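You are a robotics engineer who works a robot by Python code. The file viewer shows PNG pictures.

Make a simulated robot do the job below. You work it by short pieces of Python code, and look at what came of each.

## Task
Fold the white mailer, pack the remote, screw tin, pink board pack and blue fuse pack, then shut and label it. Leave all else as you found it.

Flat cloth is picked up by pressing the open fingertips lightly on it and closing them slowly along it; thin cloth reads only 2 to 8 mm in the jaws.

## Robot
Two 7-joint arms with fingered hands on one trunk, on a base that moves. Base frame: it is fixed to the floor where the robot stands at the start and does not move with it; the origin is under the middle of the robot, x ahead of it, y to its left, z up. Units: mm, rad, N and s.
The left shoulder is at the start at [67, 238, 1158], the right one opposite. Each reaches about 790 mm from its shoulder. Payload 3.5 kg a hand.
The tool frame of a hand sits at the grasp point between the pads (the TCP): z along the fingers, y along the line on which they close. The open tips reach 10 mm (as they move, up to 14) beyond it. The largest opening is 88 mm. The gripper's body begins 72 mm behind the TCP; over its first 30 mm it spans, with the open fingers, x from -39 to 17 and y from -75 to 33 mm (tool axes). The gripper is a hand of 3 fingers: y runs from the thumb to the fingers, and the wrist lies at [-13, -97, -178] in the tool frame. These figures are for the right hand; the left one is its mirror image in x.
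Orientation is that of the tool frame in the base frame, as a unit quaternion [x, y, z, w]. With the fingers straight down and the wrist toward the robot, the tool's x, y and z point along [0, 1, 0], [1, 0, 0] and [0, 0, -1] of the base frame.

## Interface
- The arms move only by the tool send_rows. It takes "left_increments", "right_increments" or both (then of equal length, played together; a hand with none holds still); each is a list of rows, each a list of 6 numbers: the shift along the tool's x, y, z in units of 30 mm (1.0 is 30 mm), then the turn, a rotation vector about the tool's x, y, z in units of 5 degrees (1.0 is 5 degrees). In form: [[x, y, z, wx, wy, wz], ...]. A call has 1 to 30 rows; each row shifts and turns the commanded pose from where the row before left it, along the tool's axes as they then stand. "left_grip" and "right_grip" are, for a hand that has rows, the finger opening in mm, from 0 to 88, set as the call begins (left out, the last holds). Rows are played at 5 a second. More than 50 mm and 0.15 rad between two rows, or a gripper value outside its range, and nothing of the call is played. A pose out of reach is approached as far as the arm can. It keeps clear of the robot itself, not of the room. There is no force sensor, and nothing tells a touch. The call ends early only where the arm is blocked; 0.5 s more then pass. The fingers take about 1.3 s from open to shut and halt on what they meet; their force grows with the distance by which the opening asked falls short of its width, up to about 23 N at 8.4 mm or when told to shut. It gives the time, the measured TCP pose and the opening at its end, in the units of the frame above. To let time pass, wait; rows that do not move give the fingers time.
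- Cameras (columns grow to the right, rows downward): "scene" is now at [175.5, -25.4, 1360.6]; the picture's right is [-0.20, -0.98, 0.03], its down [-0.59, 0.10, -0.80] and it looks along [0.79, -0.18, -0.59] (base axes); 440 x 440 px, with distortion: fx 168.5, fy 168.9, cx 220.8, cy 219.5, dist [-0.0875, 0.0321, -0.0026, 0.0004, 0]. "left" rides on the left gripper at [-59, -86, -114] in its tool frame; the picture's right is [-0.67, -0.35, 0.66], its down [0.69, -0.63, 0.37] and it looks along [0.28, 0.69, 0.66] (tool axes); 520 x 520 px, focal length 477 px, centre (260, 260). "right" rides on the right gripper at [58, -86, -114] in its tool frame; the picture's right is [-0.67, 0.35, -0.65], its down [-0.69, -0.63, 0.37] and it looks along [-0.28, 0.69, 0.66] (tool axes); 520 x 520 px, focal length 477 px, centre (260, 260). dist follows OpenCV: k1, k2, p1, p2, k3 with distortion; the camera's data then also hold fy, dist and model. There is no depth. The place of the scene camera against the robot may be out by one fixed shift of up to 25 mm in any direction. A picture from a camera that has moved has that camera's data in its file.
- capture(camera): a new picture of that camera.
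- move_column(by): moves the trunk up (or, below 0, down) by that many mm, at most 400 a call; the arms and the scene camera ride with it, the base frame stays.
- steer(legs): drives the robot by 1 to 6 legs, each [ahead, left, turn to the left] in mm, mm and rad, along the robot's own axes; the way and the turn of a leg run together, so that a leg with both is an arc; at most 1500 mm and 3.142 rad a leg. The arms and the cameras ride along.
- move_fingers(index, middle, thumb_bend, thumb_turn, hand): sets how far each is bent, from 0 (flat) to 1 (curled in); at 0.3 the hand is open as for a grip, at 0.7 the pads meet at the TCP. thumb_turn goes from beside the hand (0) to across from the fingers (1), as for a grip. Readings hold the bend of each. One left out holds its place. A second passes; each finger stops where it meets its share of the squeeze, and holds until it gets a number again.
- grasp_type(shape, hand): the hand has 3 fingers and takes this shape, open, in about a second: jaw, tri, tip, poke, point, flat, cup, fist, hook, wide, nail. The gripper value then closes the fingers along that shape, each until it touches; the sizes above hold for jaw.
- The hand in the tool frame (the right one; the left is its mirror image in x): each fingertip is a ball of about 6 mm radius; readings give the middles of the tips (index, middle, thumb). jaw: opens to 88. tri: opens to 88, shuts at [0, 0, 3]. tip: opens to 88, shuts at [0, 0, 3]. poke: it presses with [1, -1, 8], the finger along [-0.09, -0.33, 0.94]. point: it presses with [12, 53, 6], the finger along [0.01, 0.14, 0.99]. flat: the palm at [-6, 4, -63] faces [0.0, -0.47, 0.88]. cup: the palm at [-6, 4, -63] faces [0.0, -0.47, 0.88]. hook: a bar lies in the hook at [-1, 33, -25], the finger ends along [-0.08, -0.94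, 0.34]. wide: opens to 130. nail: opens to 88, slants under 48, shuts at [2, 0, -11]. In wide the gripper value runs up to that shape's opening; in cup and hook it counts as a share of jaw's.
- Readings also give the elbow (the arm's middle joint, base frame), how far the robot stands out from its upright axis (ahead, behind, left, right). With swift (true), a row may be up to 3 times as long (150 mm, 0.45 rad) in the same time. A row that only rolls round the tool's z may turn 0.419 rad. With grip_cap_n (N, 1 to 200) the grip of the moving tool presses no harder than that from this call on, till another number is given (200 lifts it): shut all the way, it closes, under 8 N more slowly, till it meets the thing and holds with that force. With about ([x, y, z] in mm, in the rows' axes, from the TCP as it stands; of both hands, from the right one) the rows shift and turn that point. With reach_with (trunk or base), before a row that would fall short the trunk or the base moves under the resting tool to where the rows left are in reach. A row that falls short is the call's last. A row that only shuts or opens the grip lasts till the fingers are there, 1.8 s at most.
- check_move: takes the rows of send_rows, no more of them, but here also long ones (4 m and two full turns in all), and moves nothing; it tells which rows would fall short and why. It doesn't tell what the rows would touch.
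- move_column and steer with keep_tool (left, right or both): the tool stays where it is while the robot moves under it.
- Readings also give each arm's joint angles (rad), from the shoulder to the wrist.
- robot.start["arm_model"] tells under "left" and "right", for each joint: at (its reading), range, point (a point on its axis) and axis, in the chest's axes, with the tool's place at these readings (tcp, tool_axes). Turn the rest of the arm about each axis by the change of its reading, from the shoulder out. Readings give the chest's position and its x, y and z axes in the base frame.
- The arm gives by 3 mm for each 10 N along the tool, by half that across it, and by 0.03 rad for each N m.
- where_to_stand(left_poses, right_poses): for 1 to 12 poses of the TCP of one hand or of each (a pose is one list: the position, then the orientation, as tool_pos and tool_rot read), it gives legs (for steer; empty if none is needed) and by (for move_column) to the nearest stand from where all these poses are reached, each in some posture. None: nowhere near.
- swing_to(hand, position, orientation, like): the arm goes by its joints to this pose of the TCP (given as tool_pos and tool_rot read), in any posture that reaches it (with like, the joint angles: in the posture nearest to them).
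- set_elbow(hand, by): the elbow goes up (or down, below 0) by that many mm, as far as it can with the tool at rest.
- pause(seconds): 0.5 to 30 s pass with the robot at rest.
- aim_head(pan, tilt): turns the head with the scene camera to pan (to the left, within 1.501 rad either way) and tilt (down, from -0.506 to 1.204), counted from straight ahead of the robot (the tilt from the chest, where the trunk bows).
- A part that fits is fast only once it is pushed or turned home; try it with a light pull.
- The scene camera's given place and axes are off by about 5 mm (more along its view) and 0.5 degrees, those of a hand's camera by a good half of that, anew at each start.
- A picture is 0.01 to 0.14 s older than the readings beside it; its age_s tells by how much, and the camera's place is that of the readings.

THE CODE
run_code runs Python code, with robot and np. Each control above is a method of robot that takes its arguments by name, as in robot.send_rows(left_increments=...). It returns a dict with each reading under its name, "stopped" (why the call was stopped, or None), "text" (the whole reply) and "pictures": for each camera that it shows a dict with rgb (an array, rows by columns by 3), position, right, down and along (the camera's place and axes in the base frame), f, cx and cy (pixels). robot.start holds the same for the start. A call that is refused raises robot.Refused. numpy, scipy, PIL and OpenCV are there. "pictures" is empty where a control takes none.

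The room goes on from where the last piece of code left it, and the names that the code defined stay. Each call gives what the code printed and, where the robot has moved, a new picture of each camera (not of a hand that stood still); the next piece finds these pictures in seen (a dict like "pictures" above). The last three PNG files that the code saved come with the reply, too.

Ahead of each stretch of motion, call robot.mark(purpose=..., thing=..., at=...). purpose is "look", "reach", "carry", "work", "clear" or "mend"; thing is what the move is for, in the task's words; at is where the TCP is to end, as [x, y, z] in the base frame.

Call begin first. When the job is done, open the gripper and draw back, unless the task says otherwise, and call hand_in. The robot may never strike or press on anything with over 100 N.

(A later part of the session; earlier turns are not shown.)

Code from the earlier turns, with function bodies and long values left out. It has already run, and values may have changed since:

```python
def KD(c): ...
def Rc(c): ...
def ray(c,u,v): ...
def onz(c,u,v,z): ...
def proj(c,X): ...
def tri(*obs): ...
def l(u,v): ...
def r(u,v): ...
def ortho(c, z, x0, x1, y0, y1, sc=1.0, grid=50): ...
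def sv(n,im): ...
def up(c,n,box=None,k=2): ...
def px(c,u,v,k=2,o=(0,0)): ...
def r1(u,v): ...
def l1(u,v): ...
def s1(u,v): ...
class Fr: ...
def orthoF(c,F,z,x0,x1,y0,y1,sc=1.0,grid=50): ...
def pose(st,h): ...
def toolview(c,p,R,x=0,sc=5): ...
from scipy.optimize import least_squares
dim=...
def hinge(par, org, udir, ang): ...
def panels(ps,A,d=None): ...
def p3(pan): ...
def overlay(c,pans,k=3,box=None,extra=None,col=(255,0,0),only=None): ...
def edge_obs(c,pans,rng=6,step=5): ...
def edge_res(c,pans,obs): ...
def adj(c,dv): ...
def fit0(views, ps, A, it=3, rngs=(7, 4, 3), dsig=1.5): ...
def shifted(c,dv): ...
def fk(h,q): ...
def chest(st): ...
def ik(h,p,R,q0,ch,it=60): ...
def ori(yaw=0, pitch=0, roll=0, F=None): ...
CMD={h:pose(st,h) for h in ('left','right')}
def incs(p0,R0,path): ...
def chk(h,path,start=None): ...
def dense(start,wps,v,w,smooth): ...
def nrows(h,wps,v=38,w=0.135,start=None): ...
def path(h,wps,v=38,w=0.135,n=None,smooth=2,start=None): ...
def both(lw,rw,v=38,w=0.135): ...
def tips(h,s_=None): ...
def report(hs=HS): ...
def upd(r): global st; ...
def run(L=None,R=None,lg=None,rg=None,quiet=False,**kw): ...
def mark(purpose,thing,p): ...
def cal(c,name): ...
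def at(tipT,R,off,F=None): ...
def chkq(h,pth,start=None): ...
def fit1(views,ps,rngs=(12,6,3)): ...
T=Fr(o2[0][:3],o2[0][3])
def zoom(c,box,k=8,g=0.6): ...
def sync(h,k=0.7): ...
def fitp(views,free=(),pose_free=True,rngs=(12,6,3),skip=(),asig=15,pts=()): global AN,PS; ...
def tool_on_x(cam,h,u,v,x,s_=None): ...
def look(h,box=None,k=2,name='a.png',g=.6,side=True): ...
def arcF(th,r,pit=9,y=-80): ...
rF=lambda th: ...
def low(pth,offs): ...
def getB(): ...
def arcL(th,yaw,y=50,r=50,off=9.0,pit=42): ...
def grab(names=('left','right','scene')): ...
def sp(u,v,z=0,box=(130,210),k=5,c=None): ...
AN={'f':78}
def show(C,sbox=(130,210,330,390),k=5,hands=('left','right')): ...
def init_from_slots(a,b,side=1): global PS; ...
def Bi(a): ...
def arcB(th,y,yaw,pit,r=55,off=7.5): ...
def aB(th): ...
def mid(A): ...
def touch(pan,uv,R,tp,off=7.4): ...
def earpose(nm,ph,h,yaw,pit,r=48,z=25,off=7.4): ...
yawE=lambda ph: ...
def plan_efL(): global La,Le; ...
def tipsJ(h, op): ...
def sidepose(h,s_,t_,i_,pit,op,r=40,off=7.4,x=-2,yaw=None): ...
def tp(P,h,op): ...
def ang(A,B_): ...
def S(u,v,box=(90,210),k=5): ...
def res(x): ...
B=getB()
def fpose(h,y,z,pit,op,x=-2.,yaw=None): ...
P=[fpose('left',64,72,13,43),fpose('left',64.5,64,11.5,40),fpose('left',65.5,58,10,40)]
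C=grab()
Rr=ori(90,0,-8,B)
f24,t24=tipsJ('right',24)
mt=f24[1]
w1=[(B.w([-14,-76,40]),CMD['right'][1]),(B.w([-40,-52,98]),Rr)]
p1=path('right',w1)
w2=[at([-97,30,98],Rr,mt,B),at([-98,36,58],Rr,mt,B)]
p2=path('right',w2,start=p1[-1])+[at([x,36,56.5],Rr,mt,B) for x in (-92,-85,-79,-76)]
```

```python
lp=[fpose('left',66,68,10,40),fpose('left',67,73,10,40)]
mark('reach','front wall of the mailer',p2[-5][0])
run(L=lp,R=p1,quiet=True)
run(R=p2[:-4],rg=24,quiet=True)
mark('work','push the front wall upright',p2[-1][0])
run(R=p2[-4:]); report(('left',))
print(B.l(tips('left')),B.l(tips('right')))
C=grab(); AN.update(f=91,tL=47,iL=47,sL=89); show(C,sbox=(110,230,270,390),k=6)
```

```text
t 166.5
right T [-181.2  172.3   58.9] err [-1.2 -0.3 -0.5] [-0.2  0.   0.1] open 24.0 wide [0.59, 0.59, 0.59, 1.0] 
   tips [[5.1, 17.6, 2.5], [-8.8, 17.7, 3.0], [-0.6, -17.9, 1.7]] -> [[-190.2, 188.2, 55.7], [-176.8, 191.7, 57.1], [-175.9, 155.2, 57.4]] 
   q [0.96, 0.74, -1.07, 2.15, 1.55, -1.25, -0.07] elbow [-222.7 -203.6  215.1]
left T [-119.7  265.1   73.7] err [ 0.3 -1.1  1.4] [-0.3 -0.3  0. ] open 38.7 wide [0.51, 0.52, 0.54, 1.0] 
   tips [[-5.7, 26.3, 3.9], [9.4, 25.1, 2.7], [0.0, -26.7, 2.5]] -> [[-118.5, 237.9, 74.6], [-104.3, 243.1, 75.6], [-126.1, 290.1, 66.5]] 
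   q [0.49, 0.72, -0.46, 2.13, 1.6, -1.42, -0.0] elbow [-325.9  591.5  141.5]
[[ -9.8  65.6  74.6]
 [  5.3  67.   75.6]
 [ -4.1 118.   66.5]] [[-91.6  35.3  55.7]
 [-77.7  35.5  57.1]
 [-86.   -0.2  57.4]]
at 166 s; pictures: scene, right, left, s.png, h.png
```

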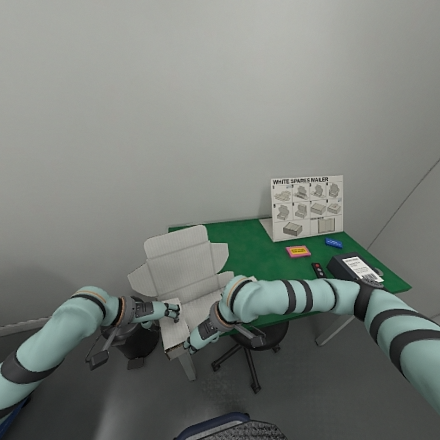

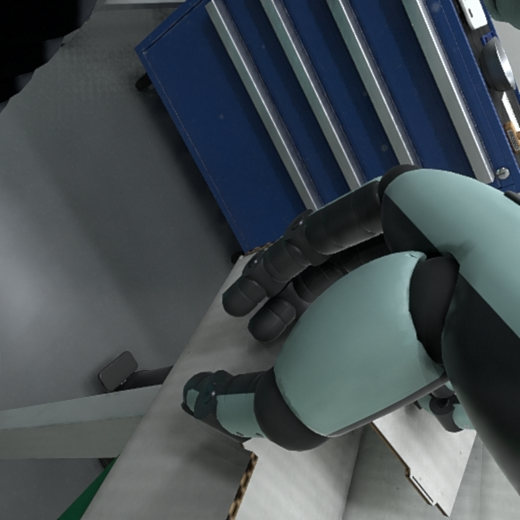

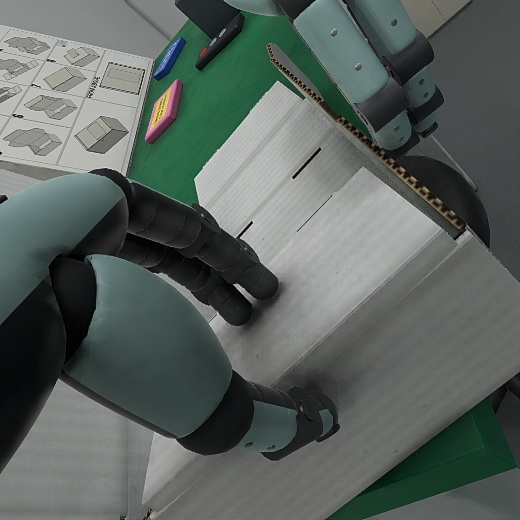

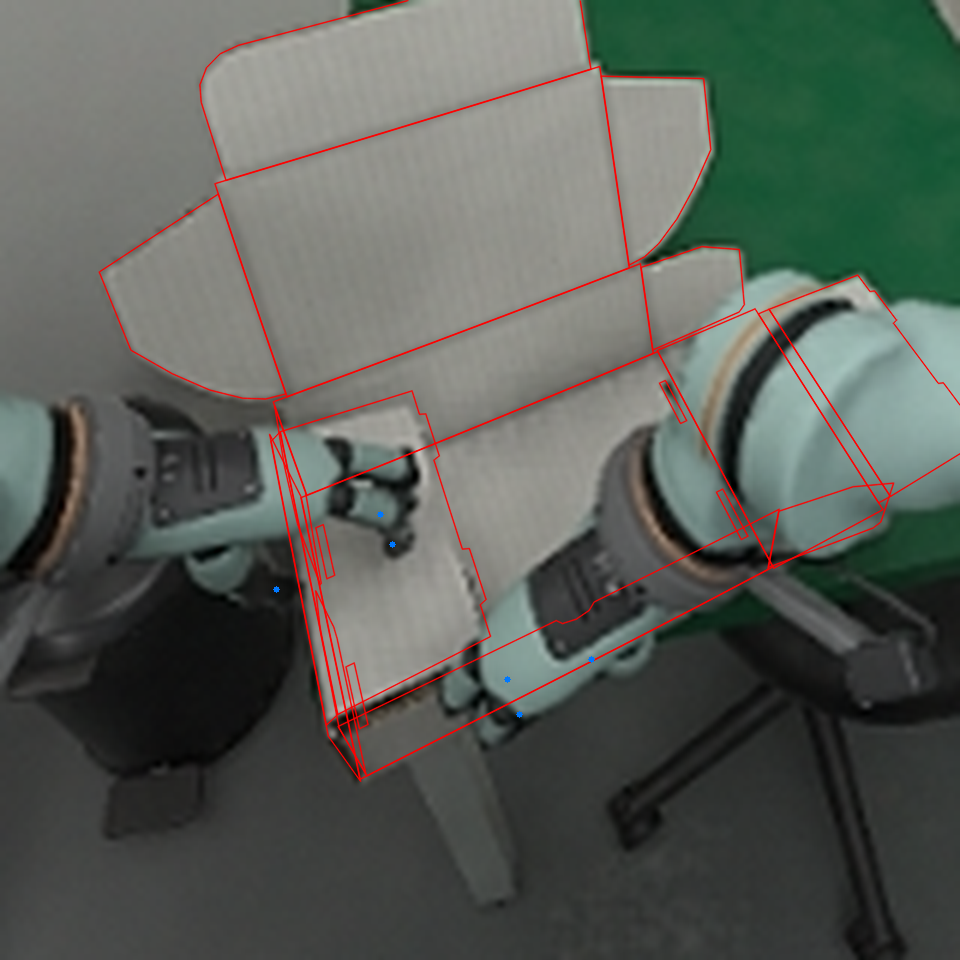

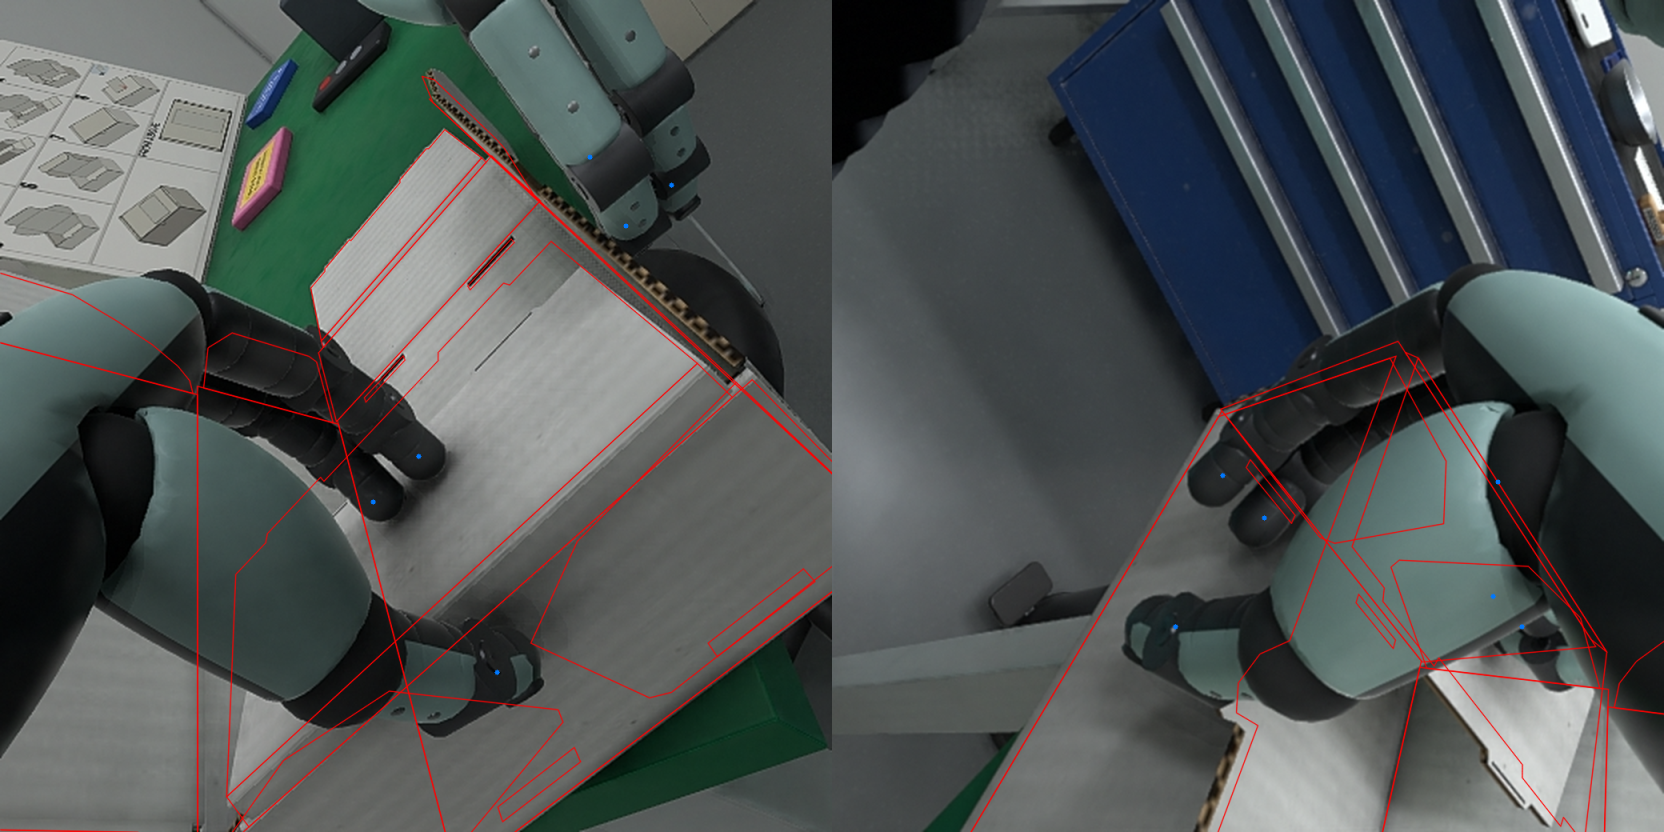

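```python
q=at([-73,36,56.5],Rr,mt,B)
mark('work','push the front wall upright',q[0])
run(L=[fpose('left',67,70.5,10,40)],R=[q])
upd(robot.pause(seconds=12))
C=grab(); AN.update(f=91.5,tL=51,iL=51,sL=89.5); show(C,sbox=(110,230,270,390),k=6); report()
```

```text
t 167.2
left T [-119.1  265.3   71.9] err [ 0.9 -0.9  2.1] [-0.4 -0.5  0. ] open 39.1 wide [0.51, 0.51, 0.54, 1.0] 
   tips [[-5.7, 26.3, 3.9], [8.8, 26.7, 3.4], [0.0, -26.7, 2.5]] -> [[-118.0, 238.1, 72.9], [-103.9, 241.5, 73.5], [-125.5, 290.2, 64.6]] 
   q [0.49, 0.72, -0.46, 2.13, 1.6, -1.41, -0.01] elbow [-325.8  591.6  137.9]
right T [-178.   172.5   58.6] err [-0.9 -0.9 -0.8] [-0.2  0.  -0. ] open 24.8 wide [0.59, 0.59, 0.59, 1.0] 
   tips [[5.1, 17.6, 2.5], [-8.8, 17.7, 3.0], [0.4, -18.8, 1.4]] -> [[-186.9, 188.3, 55.4], [-173.6, 191.9, 56.8], [-173.5, 154.2, 57.2]] 
   q [0.97, 0.73, -1.07, 2.14, 1.55, -1.25, -0.08] elbow [-223.  -205.2  215.3]
left T [-119.1  264.9   71.5] err [ 0.9 -1.3  1.7] [-0.4 -0.5  0. ] open 39.7 wide [0.52, 0.52, 0.54, 1.0] 
   tips [[-5.6, 25.9, 3.0], [8.9, 26.0, 3.0], [0.0, -26.7, 2.5]] -> [[-118.0, 238.3, 73.3], [-103.9, 241.8, 73.4], [-125.5, 289.8, 64.2]] 
   q [0.49, 0.72, -0.46, 2.13, 1.6, -1.41, -0.01] elbow [-325.8  591.6  137.9]
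right T [-177.7  172.5   58.3] err [-0.6 -0.8 -1.1] [-0.2  0.  -0. ] open 25.6 wide [0.59, 0.6, 0.58, 1.0] 
   tips [[5.1, 17.6, 2.5], [-8.8, 17.7, 3.0], [0.4, -18.8, 1.4]] -> [[-186.6, 188.4, 55.1], [-173.3, 192.0, 56.5], [-173.2, 154.3, 56.9]] 
   q [0.97, 0.73, -1.07, 2.14, 1.55, -1.25, -0.08] elbow [-220.6 -205.8  213. ]
at 179 s; pictures: scene, s.png, h.png
```

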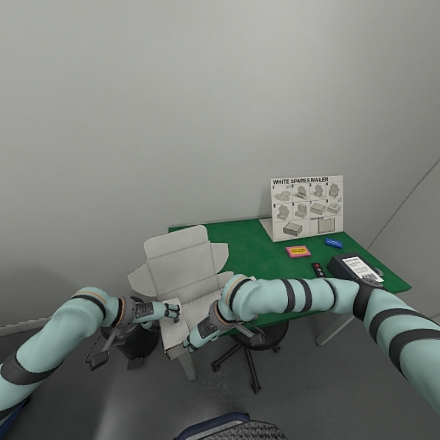

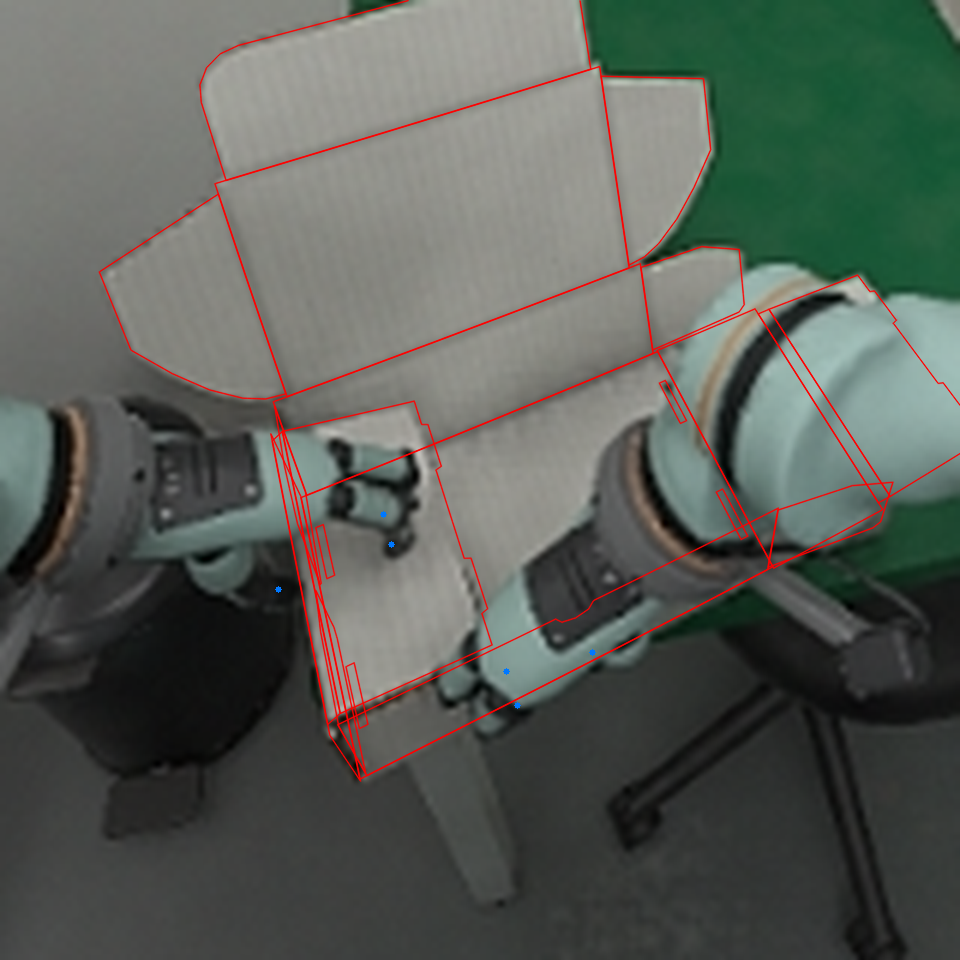

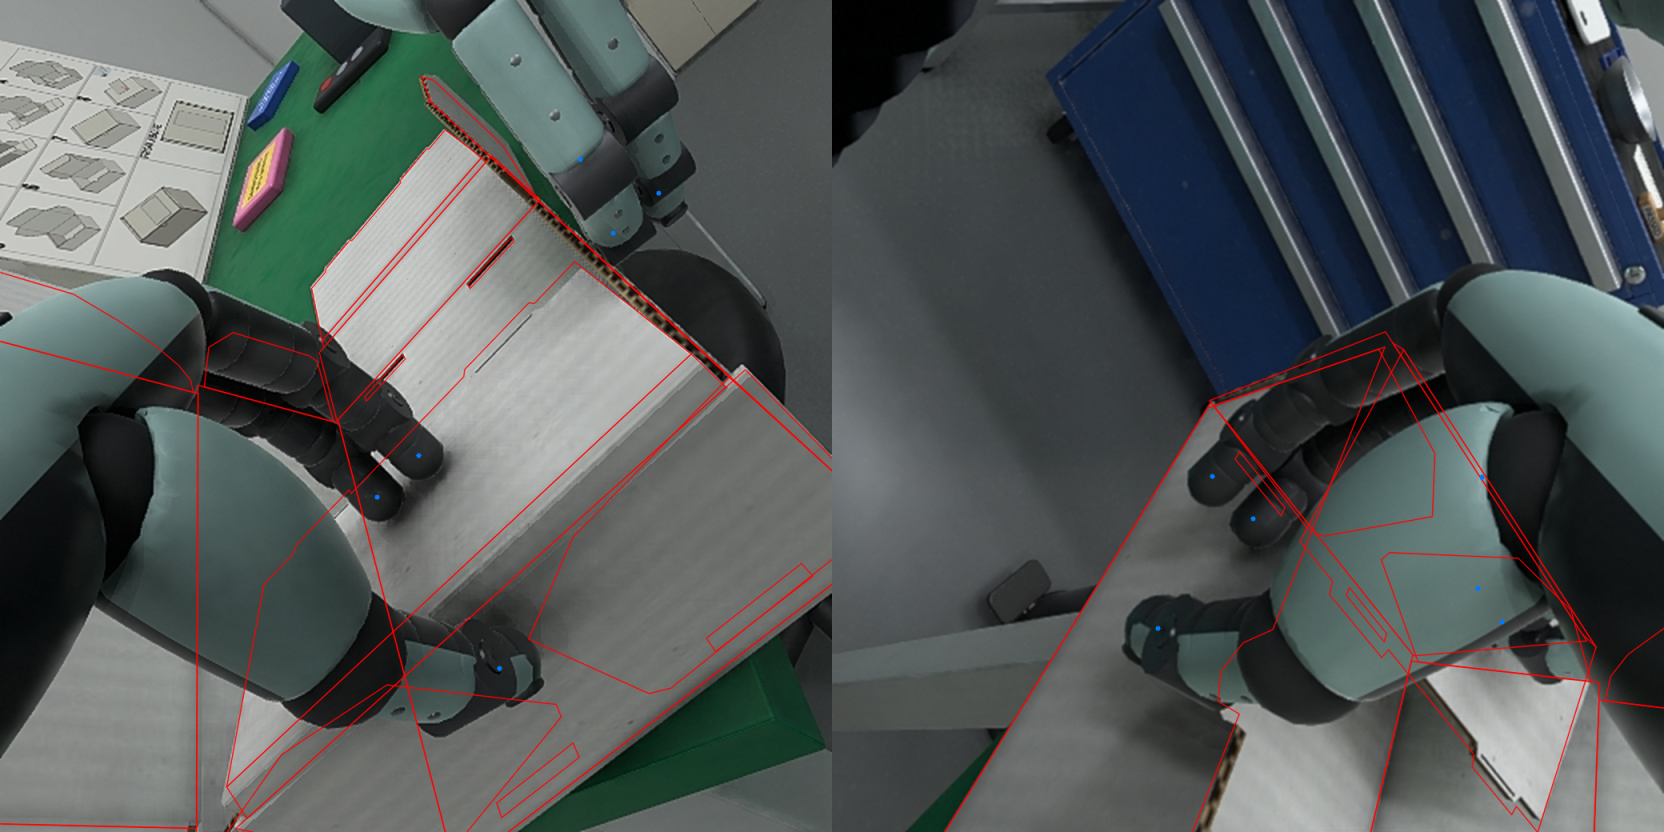

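```python
Rd=ori(22,0,25,B); f60,t60=tipsJ('right',60); ft=f60.mean(0)
pn=mid({})['dR']; print(B.l(p3(pn)).round(0))
def flap(b,lid,d,off=7.4):
    pn=mid({'b':b,'lid':lid,'dR':d})['dR']; o,ex,ey,n=pn[0]; sg=np.sign(pn[1][0][1])
    return (o+40*ex+sg*86*ey-n*off-Rd@ft,Rd)
q0=flap(73.5,0,0,20); print(B.l(q0[0]),tp(q0,'right',60))
w=[(B.w([-102,12,72]),Rr),(B.w([-92,-25,125]),ori(72,0,0,B)),(B.w([20,-165,185]),ori(35,0,20,B)),(q0[0]+B.R@[4,-42,30],Rd),q0]
p1=path('right',w,smooth=1.5)
for q in p1: print(B.l(q[0]),tp(q,'right',60))
p2=[flap(76,.5,.5),flap(80,2,1.5),flap(84,3,2),flap(86,4,2.5)]
print(chk('right',p1+p2))
```

```text
[[  89.  -97.   67.]
 [  90. -107.   68.]
 [  91. -117.   73.]
 [  95. -130.   85.]
 [ 100. -143.  101.]
 [ 106. -156.  121.]
 [ 119. -156.  166.]
 [ 125.  -97.  186.]]
[  98.9 -150.3  145.6] (array([ 132.5, -137.2,  141.6]), array([  65. , -162.9,  143.6]))
[-94.6  11.7  70.9] (array([-91.3,  47.7,  67.8]), array([-95. , -24.4,  68.6]))
[-98.5  -0.8  90.4] (array([-92.2,  34.8,  87.3]), array([-102.2,  -36.7,   87.9]))
[-94.8 -14.5 110. ] (array([-84.5,  20.1, 106.8]), array([-102.8,  -49.7,  107.6]))
[-85.8 -31.8 126.6] (array([-71.8,   1.5, 123.4]), array([-97.9, -65.8, 124. ]))
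[-67.9 -55.2 137.9] (array([-50.4, -23.5, 135. ]), array([-83.8, -87.5, 135. ]))
[-48.4 -79.5 148.4] (array([-27.6, -49.9, 145.7]), array([ -67.9, -109.8,  145.1]))
[ -28.9 -103.9  158.8] (array([ -5.1, -76.7, 156. ]), array([ -51.8, -131.7,  155.6]))
[  -9.4 -128.3  169.3] (array([  17.2, -103.7,  166.2]), array([ -35.4, -153.2,  166.3]))
[  10.5 -152.3  179.3] (array([  39.4, -130.7,  175.7]), array([ -18.3, -174.1,  176.8]))
[  37.1 -170.1  182.7] (array([  68. , -151.4,  178.8]), array([   6.2, -188.8,  180.5]))
[  70.5 -181.6  179.3] (array([ 102.9, -165.8,  175.4]), array([  38. , -197.3,  177.1]))
[  96.2 -183.8  171.7] (array([ 129.6, -170.2,  167.7]), array([  62.6, -197. ,  169.6]))
[ 100.  -161.9  153.9] (array([ 133.6, -148.8,  149.9]), array([  66.1, -174.5,  151.9]))
[  98.9 -150.3  145.6] (array([ 132.5, -137.2,  141.6]), array([  65. , -162.9,  143.6]))
every row is in reach
right fingertips at the last pose, as now bent (base frame): [[803.0, 337.0, 958.0], [808.0, 325.0, 953.0], [770.0, 320.0, 957.0]]
at 179 s; pictures: scene
```

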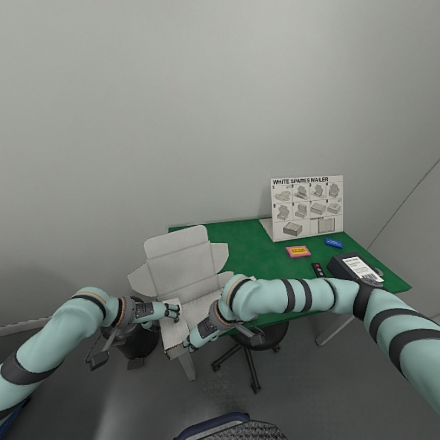

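```python
w=[(B.w([-102,12,72]),Rr),(B.w([-92,-25,125]),ori(72,0,0,B)),(B.w([20,-175,190]),ori(35,0,20,B)),(q0[0]+B.R@[6,-54,36],Rd),q0]
p1=path('right',w,smooth=1.5)
mark('reach','lid flap, to draw the back wall upright',p1[-1][0])
run(R=p1,rg=60,quiet=True)
C=grab(); AN.update(f=85); show(C,sbox=(110,230,270,390),k=6); report()
```

```text
left T [-119.2  264.    71.7] err [ 0.8 -2.2  1.9] [-0.4 -0.5  0. ] open 39.5 wide [0.52, 0.52, 0.54, 1.0] 
   tips [[-5.6, 25.9, 3.0], [8.9, 26.0, 3.0], [0.0, -26.7, 2.5]] -> [[-118.1, 237.4, 73.5], [-104.1, 240.9, 73.6], [-125.7, 289.0, 64.4]] 
   q [0.48, 0.72, -0.46, 2.13, 1.6, -1.41, -0.01] elbow [-325.8  591.6  137.9]
right T [ 39.9  57.3 146.4] err [-0.7  1.2  0.8] [-0.1  0.   0.1] open 59.1 wide [0.43, 0.43, 0.44, 0.99] 
   tips [[3.8, 35.5, 3.6], [-9.4, 36.3, 3.2], [0.5, -37.3, 2.0]] -> [[65.4, 82.4, 144.7], [73.3, 73.2, 139.5], [9.2, 36.1, 144.8]] 
   q [1.13, 0.96, -0.88, 1.55, 1.96, -1.12, 0.48] elbow [-215.7 -242.5  290.4]
at 182 s; pictures: scene, right, s.png, h.png
```

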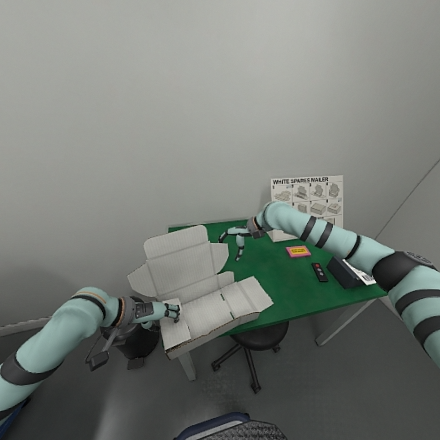

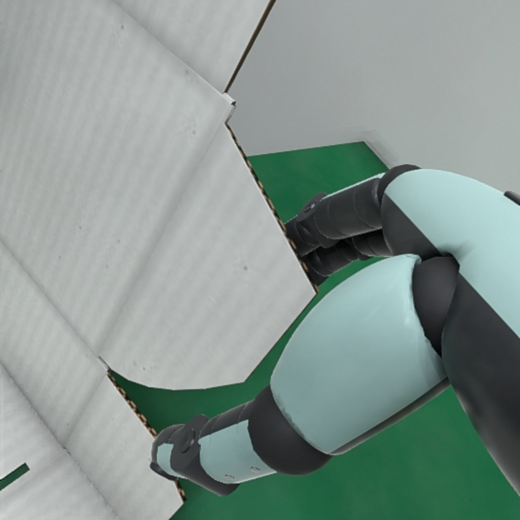

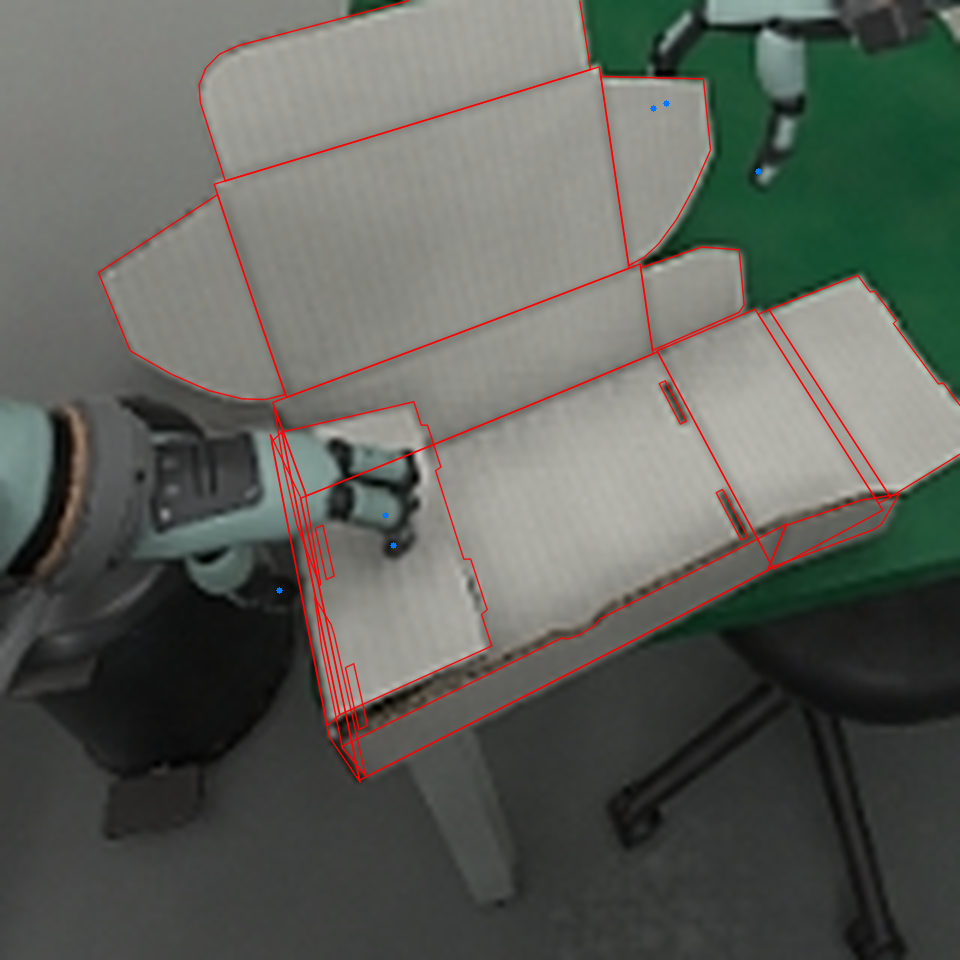

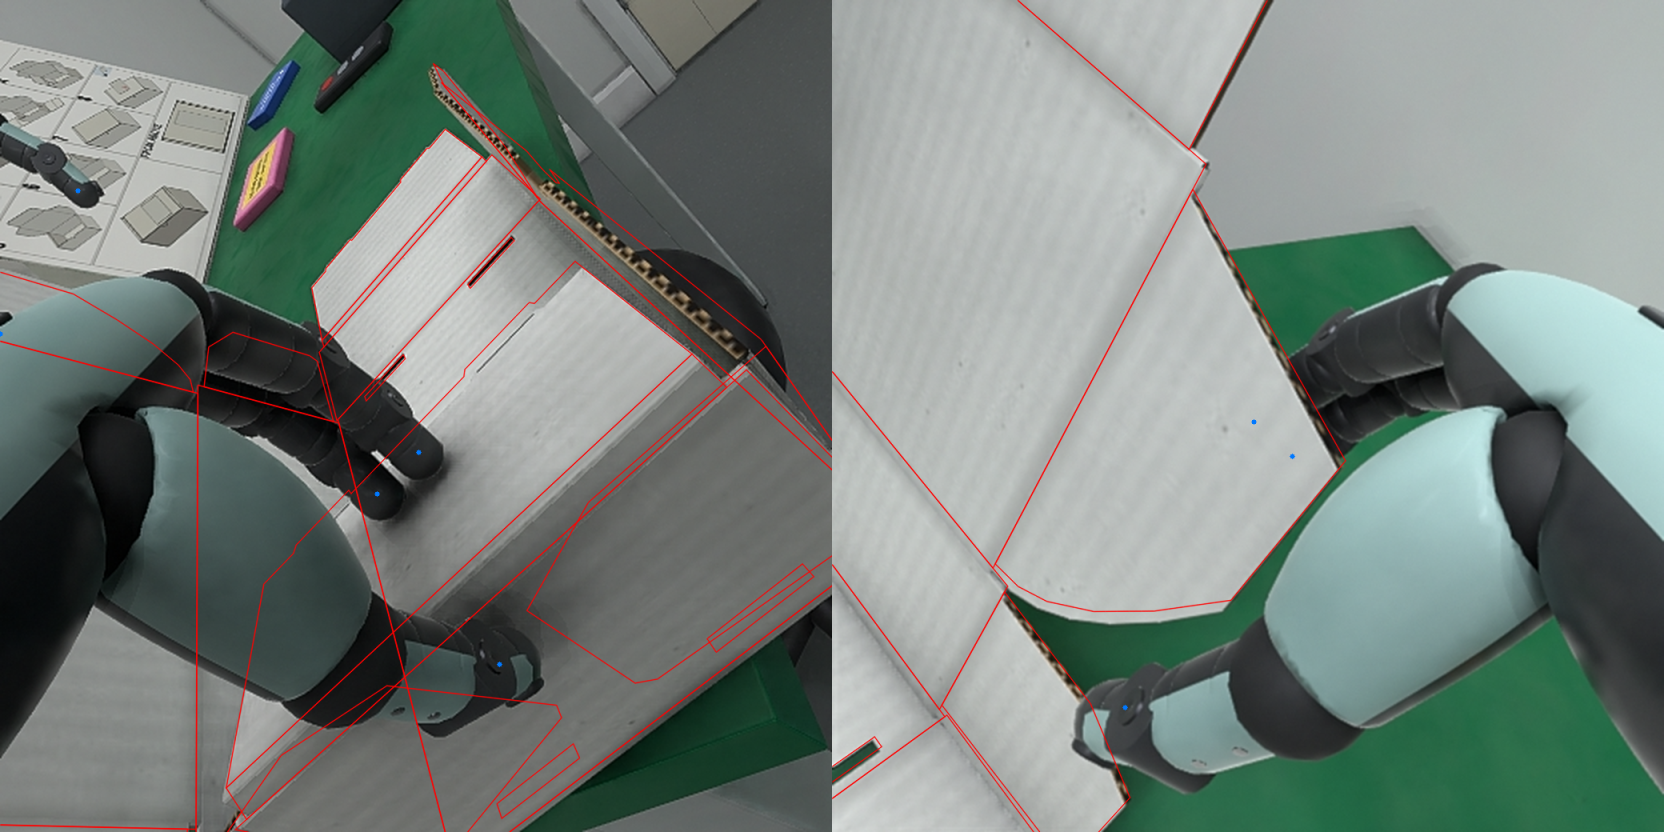

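```python
AN['f']=86.5
p2=[flap(73.5,0,0,10),flap(76,1,1),flap(80,2,1.5),flap(84,3,2),flap(87,4,2.5),flap(89,4.5,3)]
mark('work','draw the back wall upright',p2[-1][0])
run(R=p2)
C=grab(); AN.update(b=89,lid=4.5,dR=3)
fitp([(C['scene'],'scene'),(C['right'],'right')],free=['b','lid','dR','tuck','f'],pose_free=True,rngs=(14,8,4,3),skip=('sL','tL','iL','efL','ebL','slotL0','slotL1'))
show(C,sbox=(110,230,270,390),k=6); report(('left',))
```

```text
t 184.1
right T [-18.8  39.3 157.1] err [ 0.5 -1.  -0.7] [-0.1  0.   0. ] open 59.6 wide [0.42, 0.43, 0.43, 0.99] 
   tips [[3.8, 35.5, 3.6], [-9.4, 36.3, 3.2], [0.5, -37.3, 2.0]] -> [[6.8, 64.4, 155.4], [14.6, 55.1, 150.2], [-49.6, 18.1, 155.6]] 
   q [1.04, 1.13, -0.86, 1.85, 1.92, -1.06, 0.6] elbow [-250.7 -284.1  303.1]
[(14, 0.16), (19, 0.17)] []
pose [-67.6 174.    0. ] yaw 4.83 {'b': (84.8, 4.9), 'lid': (12.1, 7.2), 'dR': (10.0, 0.8), 'tuck': (-13.6, 2.3), 'f': (86.5, 15.0)}
left T [-119.5  262.2   69.8] err [ 0.5 -4.   0. ] [-0.3 -0.2 -0.2] open 41.6 wide [0.52, 0.51, 0.5, 1.0] 
   tips [[-5.6, 25.9, 3.0], [8.8, 26.6, 3.0], [-0.1, -26.2, 2.4]] -> [[-118.6, 235.6, 71.5], [-104.4, 238.5, 71.6], [-125.9, 286.8, 62.7]] 
   q [0.49, 0.71, -0.47, 2.13, 1.6, -1.41, -0.01] elbow [-325.8  591.6  137.9]
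at 184 s; pictures: scene, right, s.png, h.png
```

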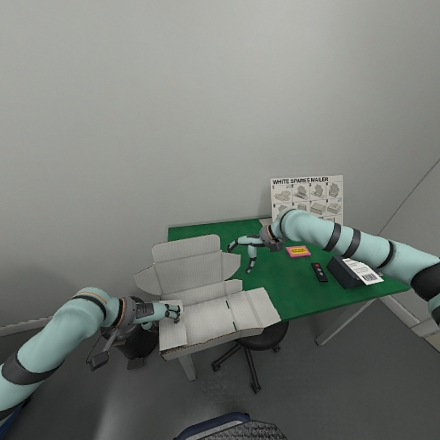

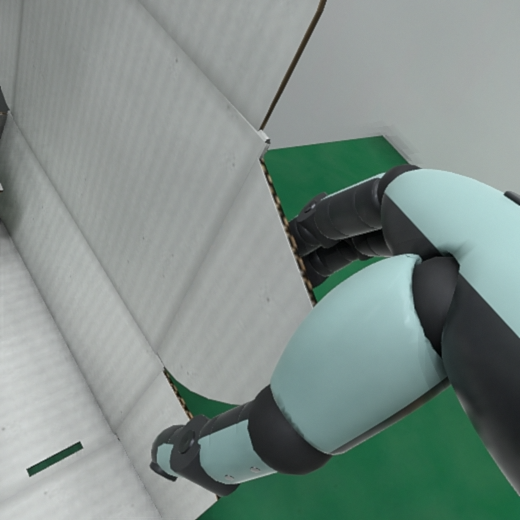

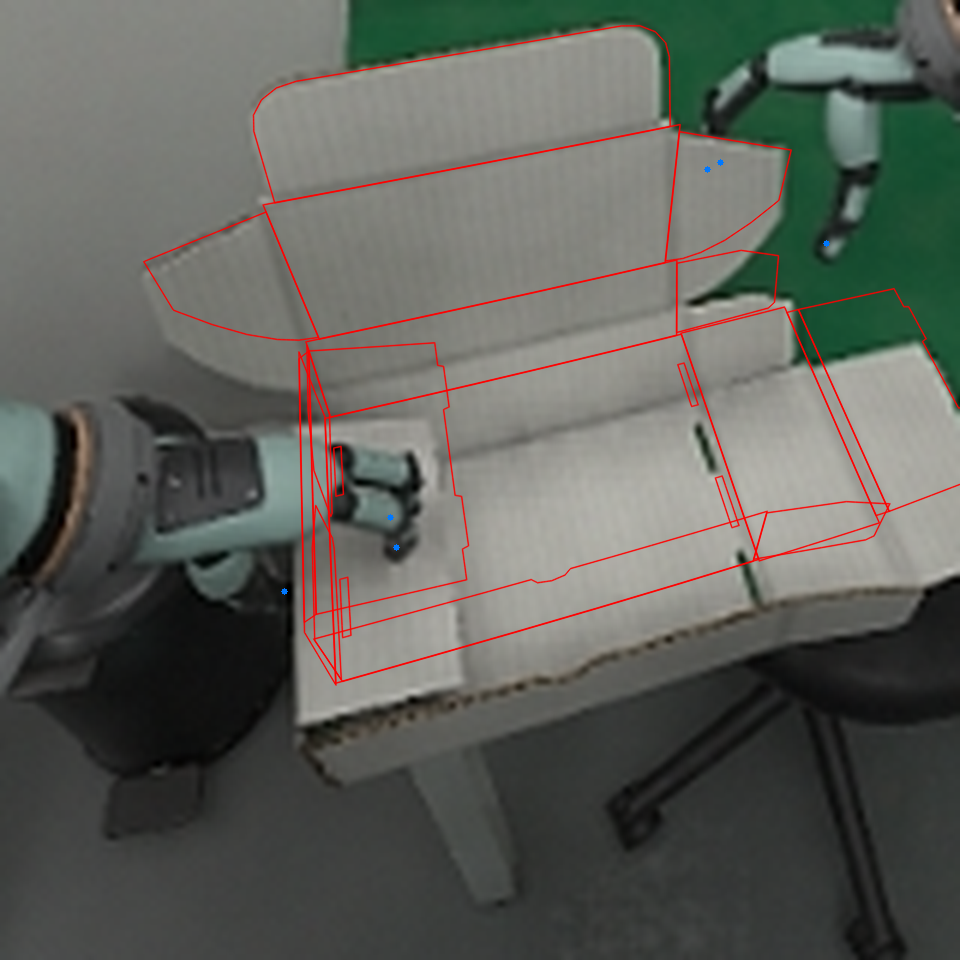

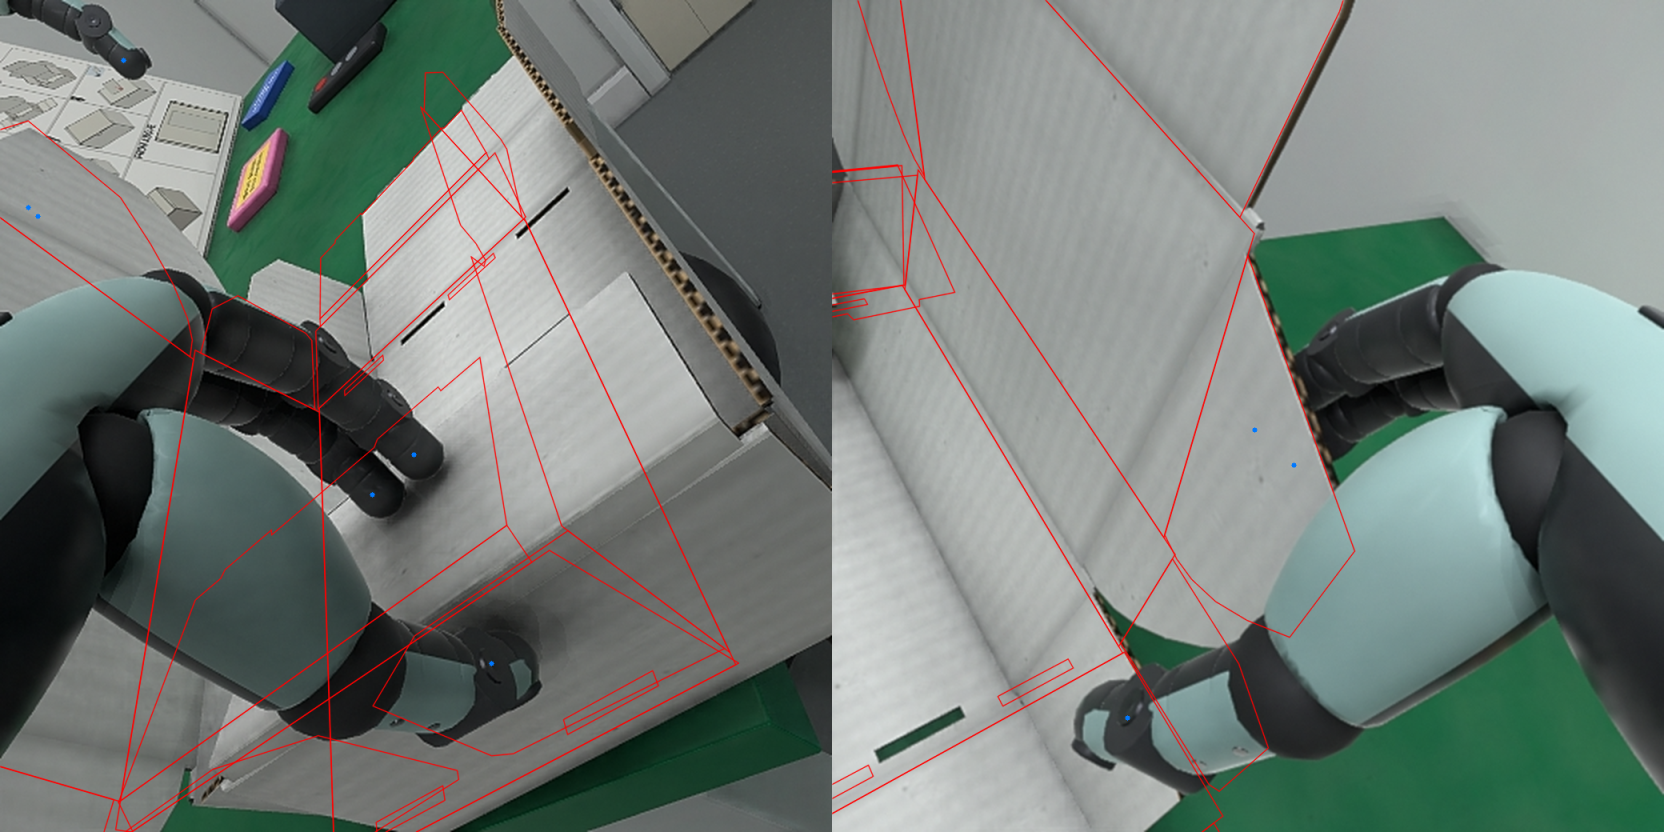

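```python
cs=cal(C['scene'],'scene'); cl=cal(C['left'],'left'); cr=cal(C['right'],'right')
a=onz(cl,(402+443)/2/1.6,(343+305)/2/1.6,T.o[2]); b_=onz(cl,(517+568)/2/1.6,(236+190)/2/1.6,T.o[2])
print(T.l(a),T.l(b_),T.l(onz(cr,54,460,T.o[2])))
d=a-b_; th=np.arctan2(d[1],d[0]); cen=(a+b_)/2+dim['SY']*np.array([-np.sin(th),np.cos(th),0])
PS=np.r_[cen[:2],T.o[2],th]; print(T.l(PS[:3]),np.degrees(th-T.th))
AN.update(b=80,lid=2,dR=2,tuck=-1,f=86.5)
fitp([(C['scene'],'scene'),(C['right'],'right'),(C['left'],'left')],free=['b','lid','dR','f'],pose_free=True,rngs=(8,4,3),skip=('sL','tL','iL','efL','ebL','slotL0','slotL1'))
B=getB(); print(B.l(tips('left')),B.l(tips('right')))
show(C,sbox=(110,230,290,390),k=6)
```

```text
[-64.3  75.4   0. ] [-136.5   68.6    0. ] [-64.9  75.1   0. ]
[-109.9  172.8    0. ] 5.367576625213779
[(45, 0.19), (36, 0.18), (101, 0.21)] []
pose [-109.   172.2    0. ] yaw 5.06 {'b': (74.7, 0.2), 'lid': (8.5, 0.2), 'dR': (6.7, 0.3), 'f': (87.6, 0.3)}
[[ -3.9  64.   71.5]
 [ 10.4  65.7  71.6]
 [ -6.7 115.6  62.7]] [[ 105.8 -117.6  155.4]
 [ 112.8 -127.6  150.2]
 [  45.6 -158.7  155.6]]
at 184 s; pictures: s.png, h.png
```

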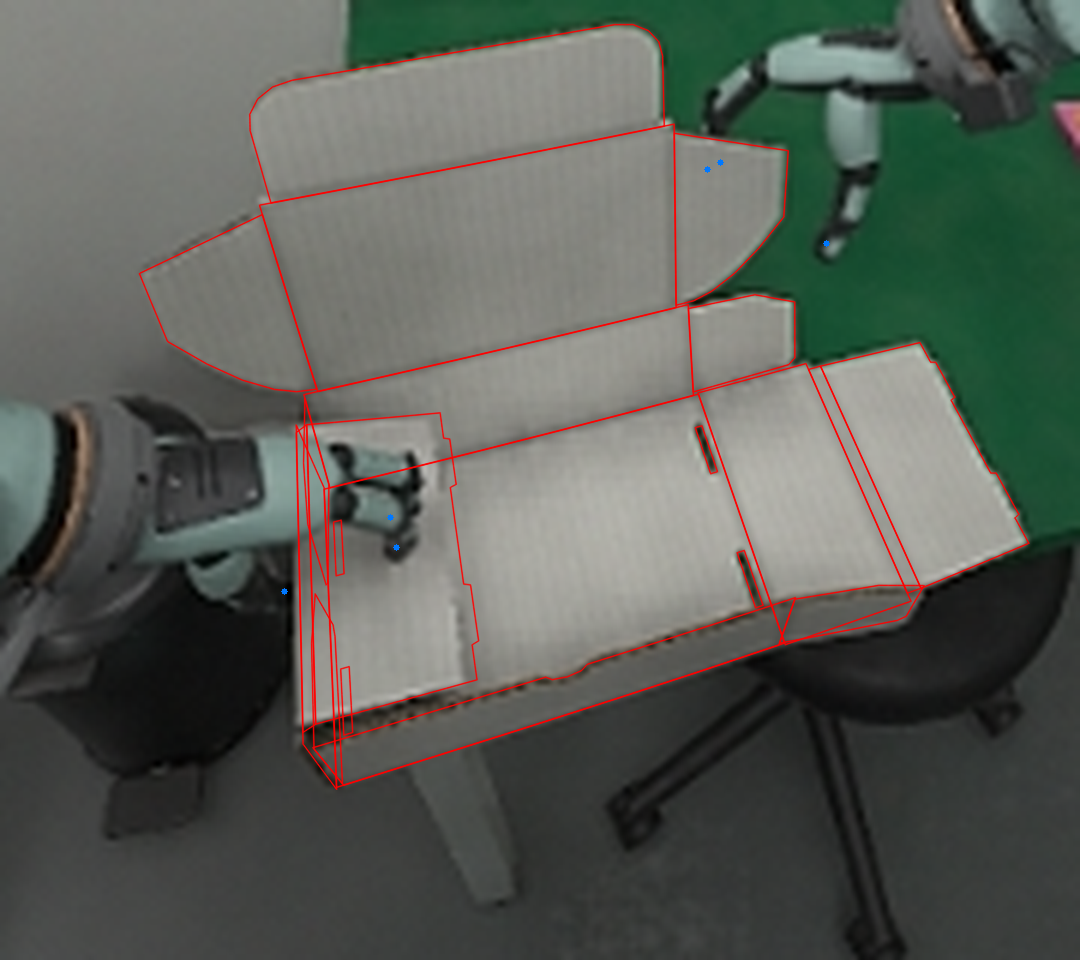

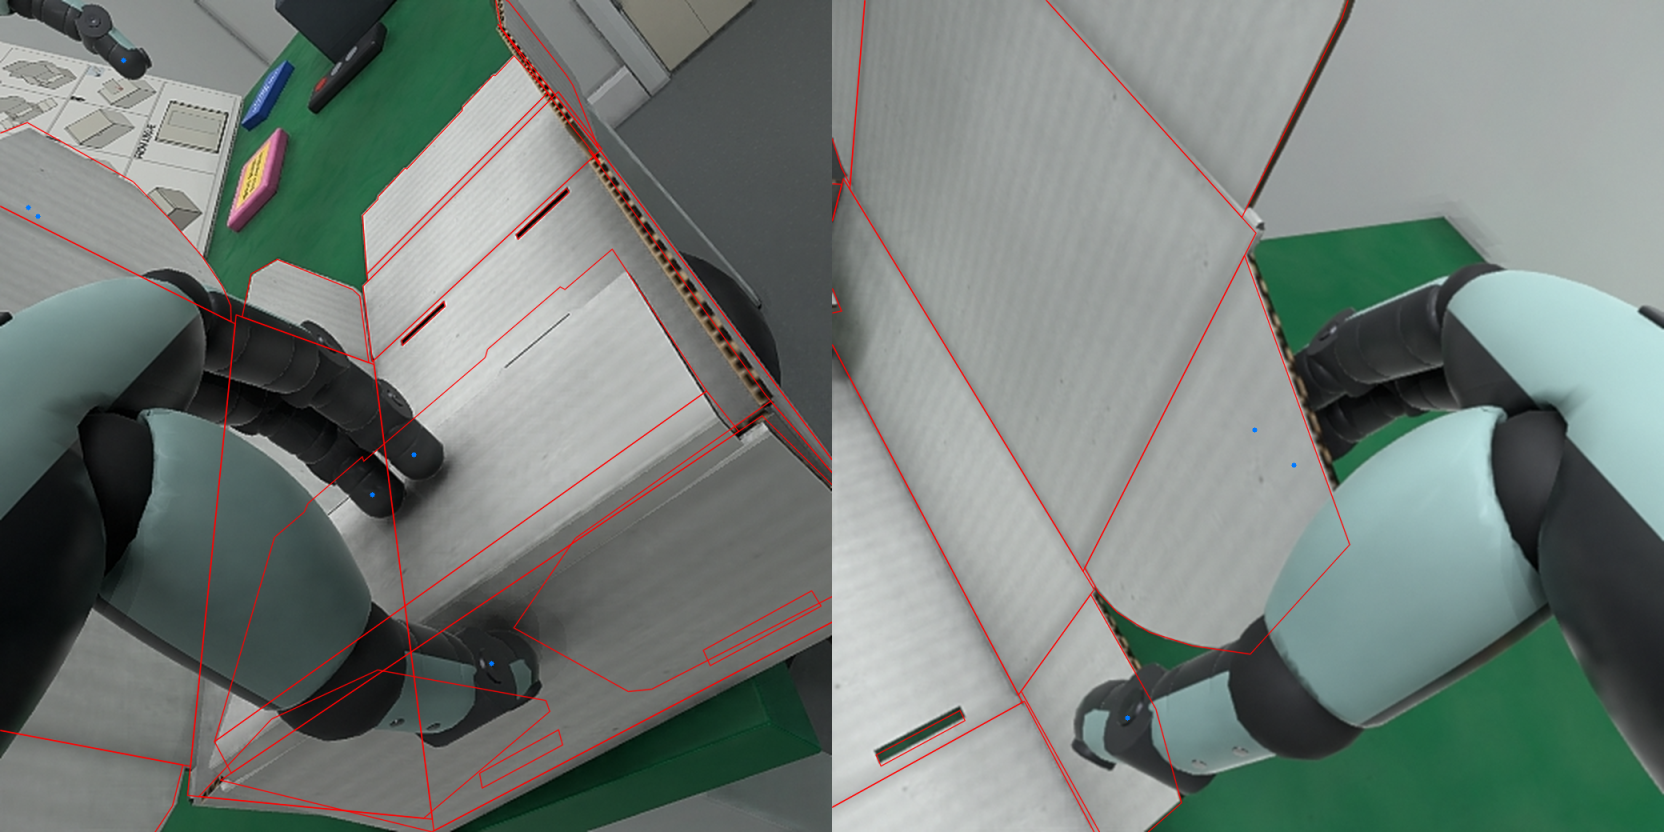

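```python
sv('a.png',np.hstack([zoom(C['left'],(370,150,520,330),6,0.9),zoom(C['left'],(90,400,210,520),9,0.8)]))
def sidefit(obs,sd='L',x0=(88,50,50),cpl=.02):
    def res(x):
        pn=mid({'s'+sd:x[0],'t'+sd:x[1],'i'+sd:x[2]}); r=[]
        for c,nm,k,uv in obs:
            X=p3(pn[nm+sd]); n=pn[nm+sd][0][3]; r+=list(proj(c,X[k]-1.25*n)[0]-uv)
        return np.r_[r,(x[1]-x[2])*cpl]
    s=least_squares(res,x0); print(s.x,res(s.x).round(1)); return s.x
x=sidefit([(cl,'i',10,np.array([627,273])/1.6),(cl,'i',11,np.array([738,436])/1.6),(cl,'s',2,np.array([770,430])/1.6)])
```

```text
[ 88.5 140.5 -40.7] [ 2.5 -2.4  4.3 -3.6  1.7 -0.2  3.6]
at 184 s; pictures: a.png
```

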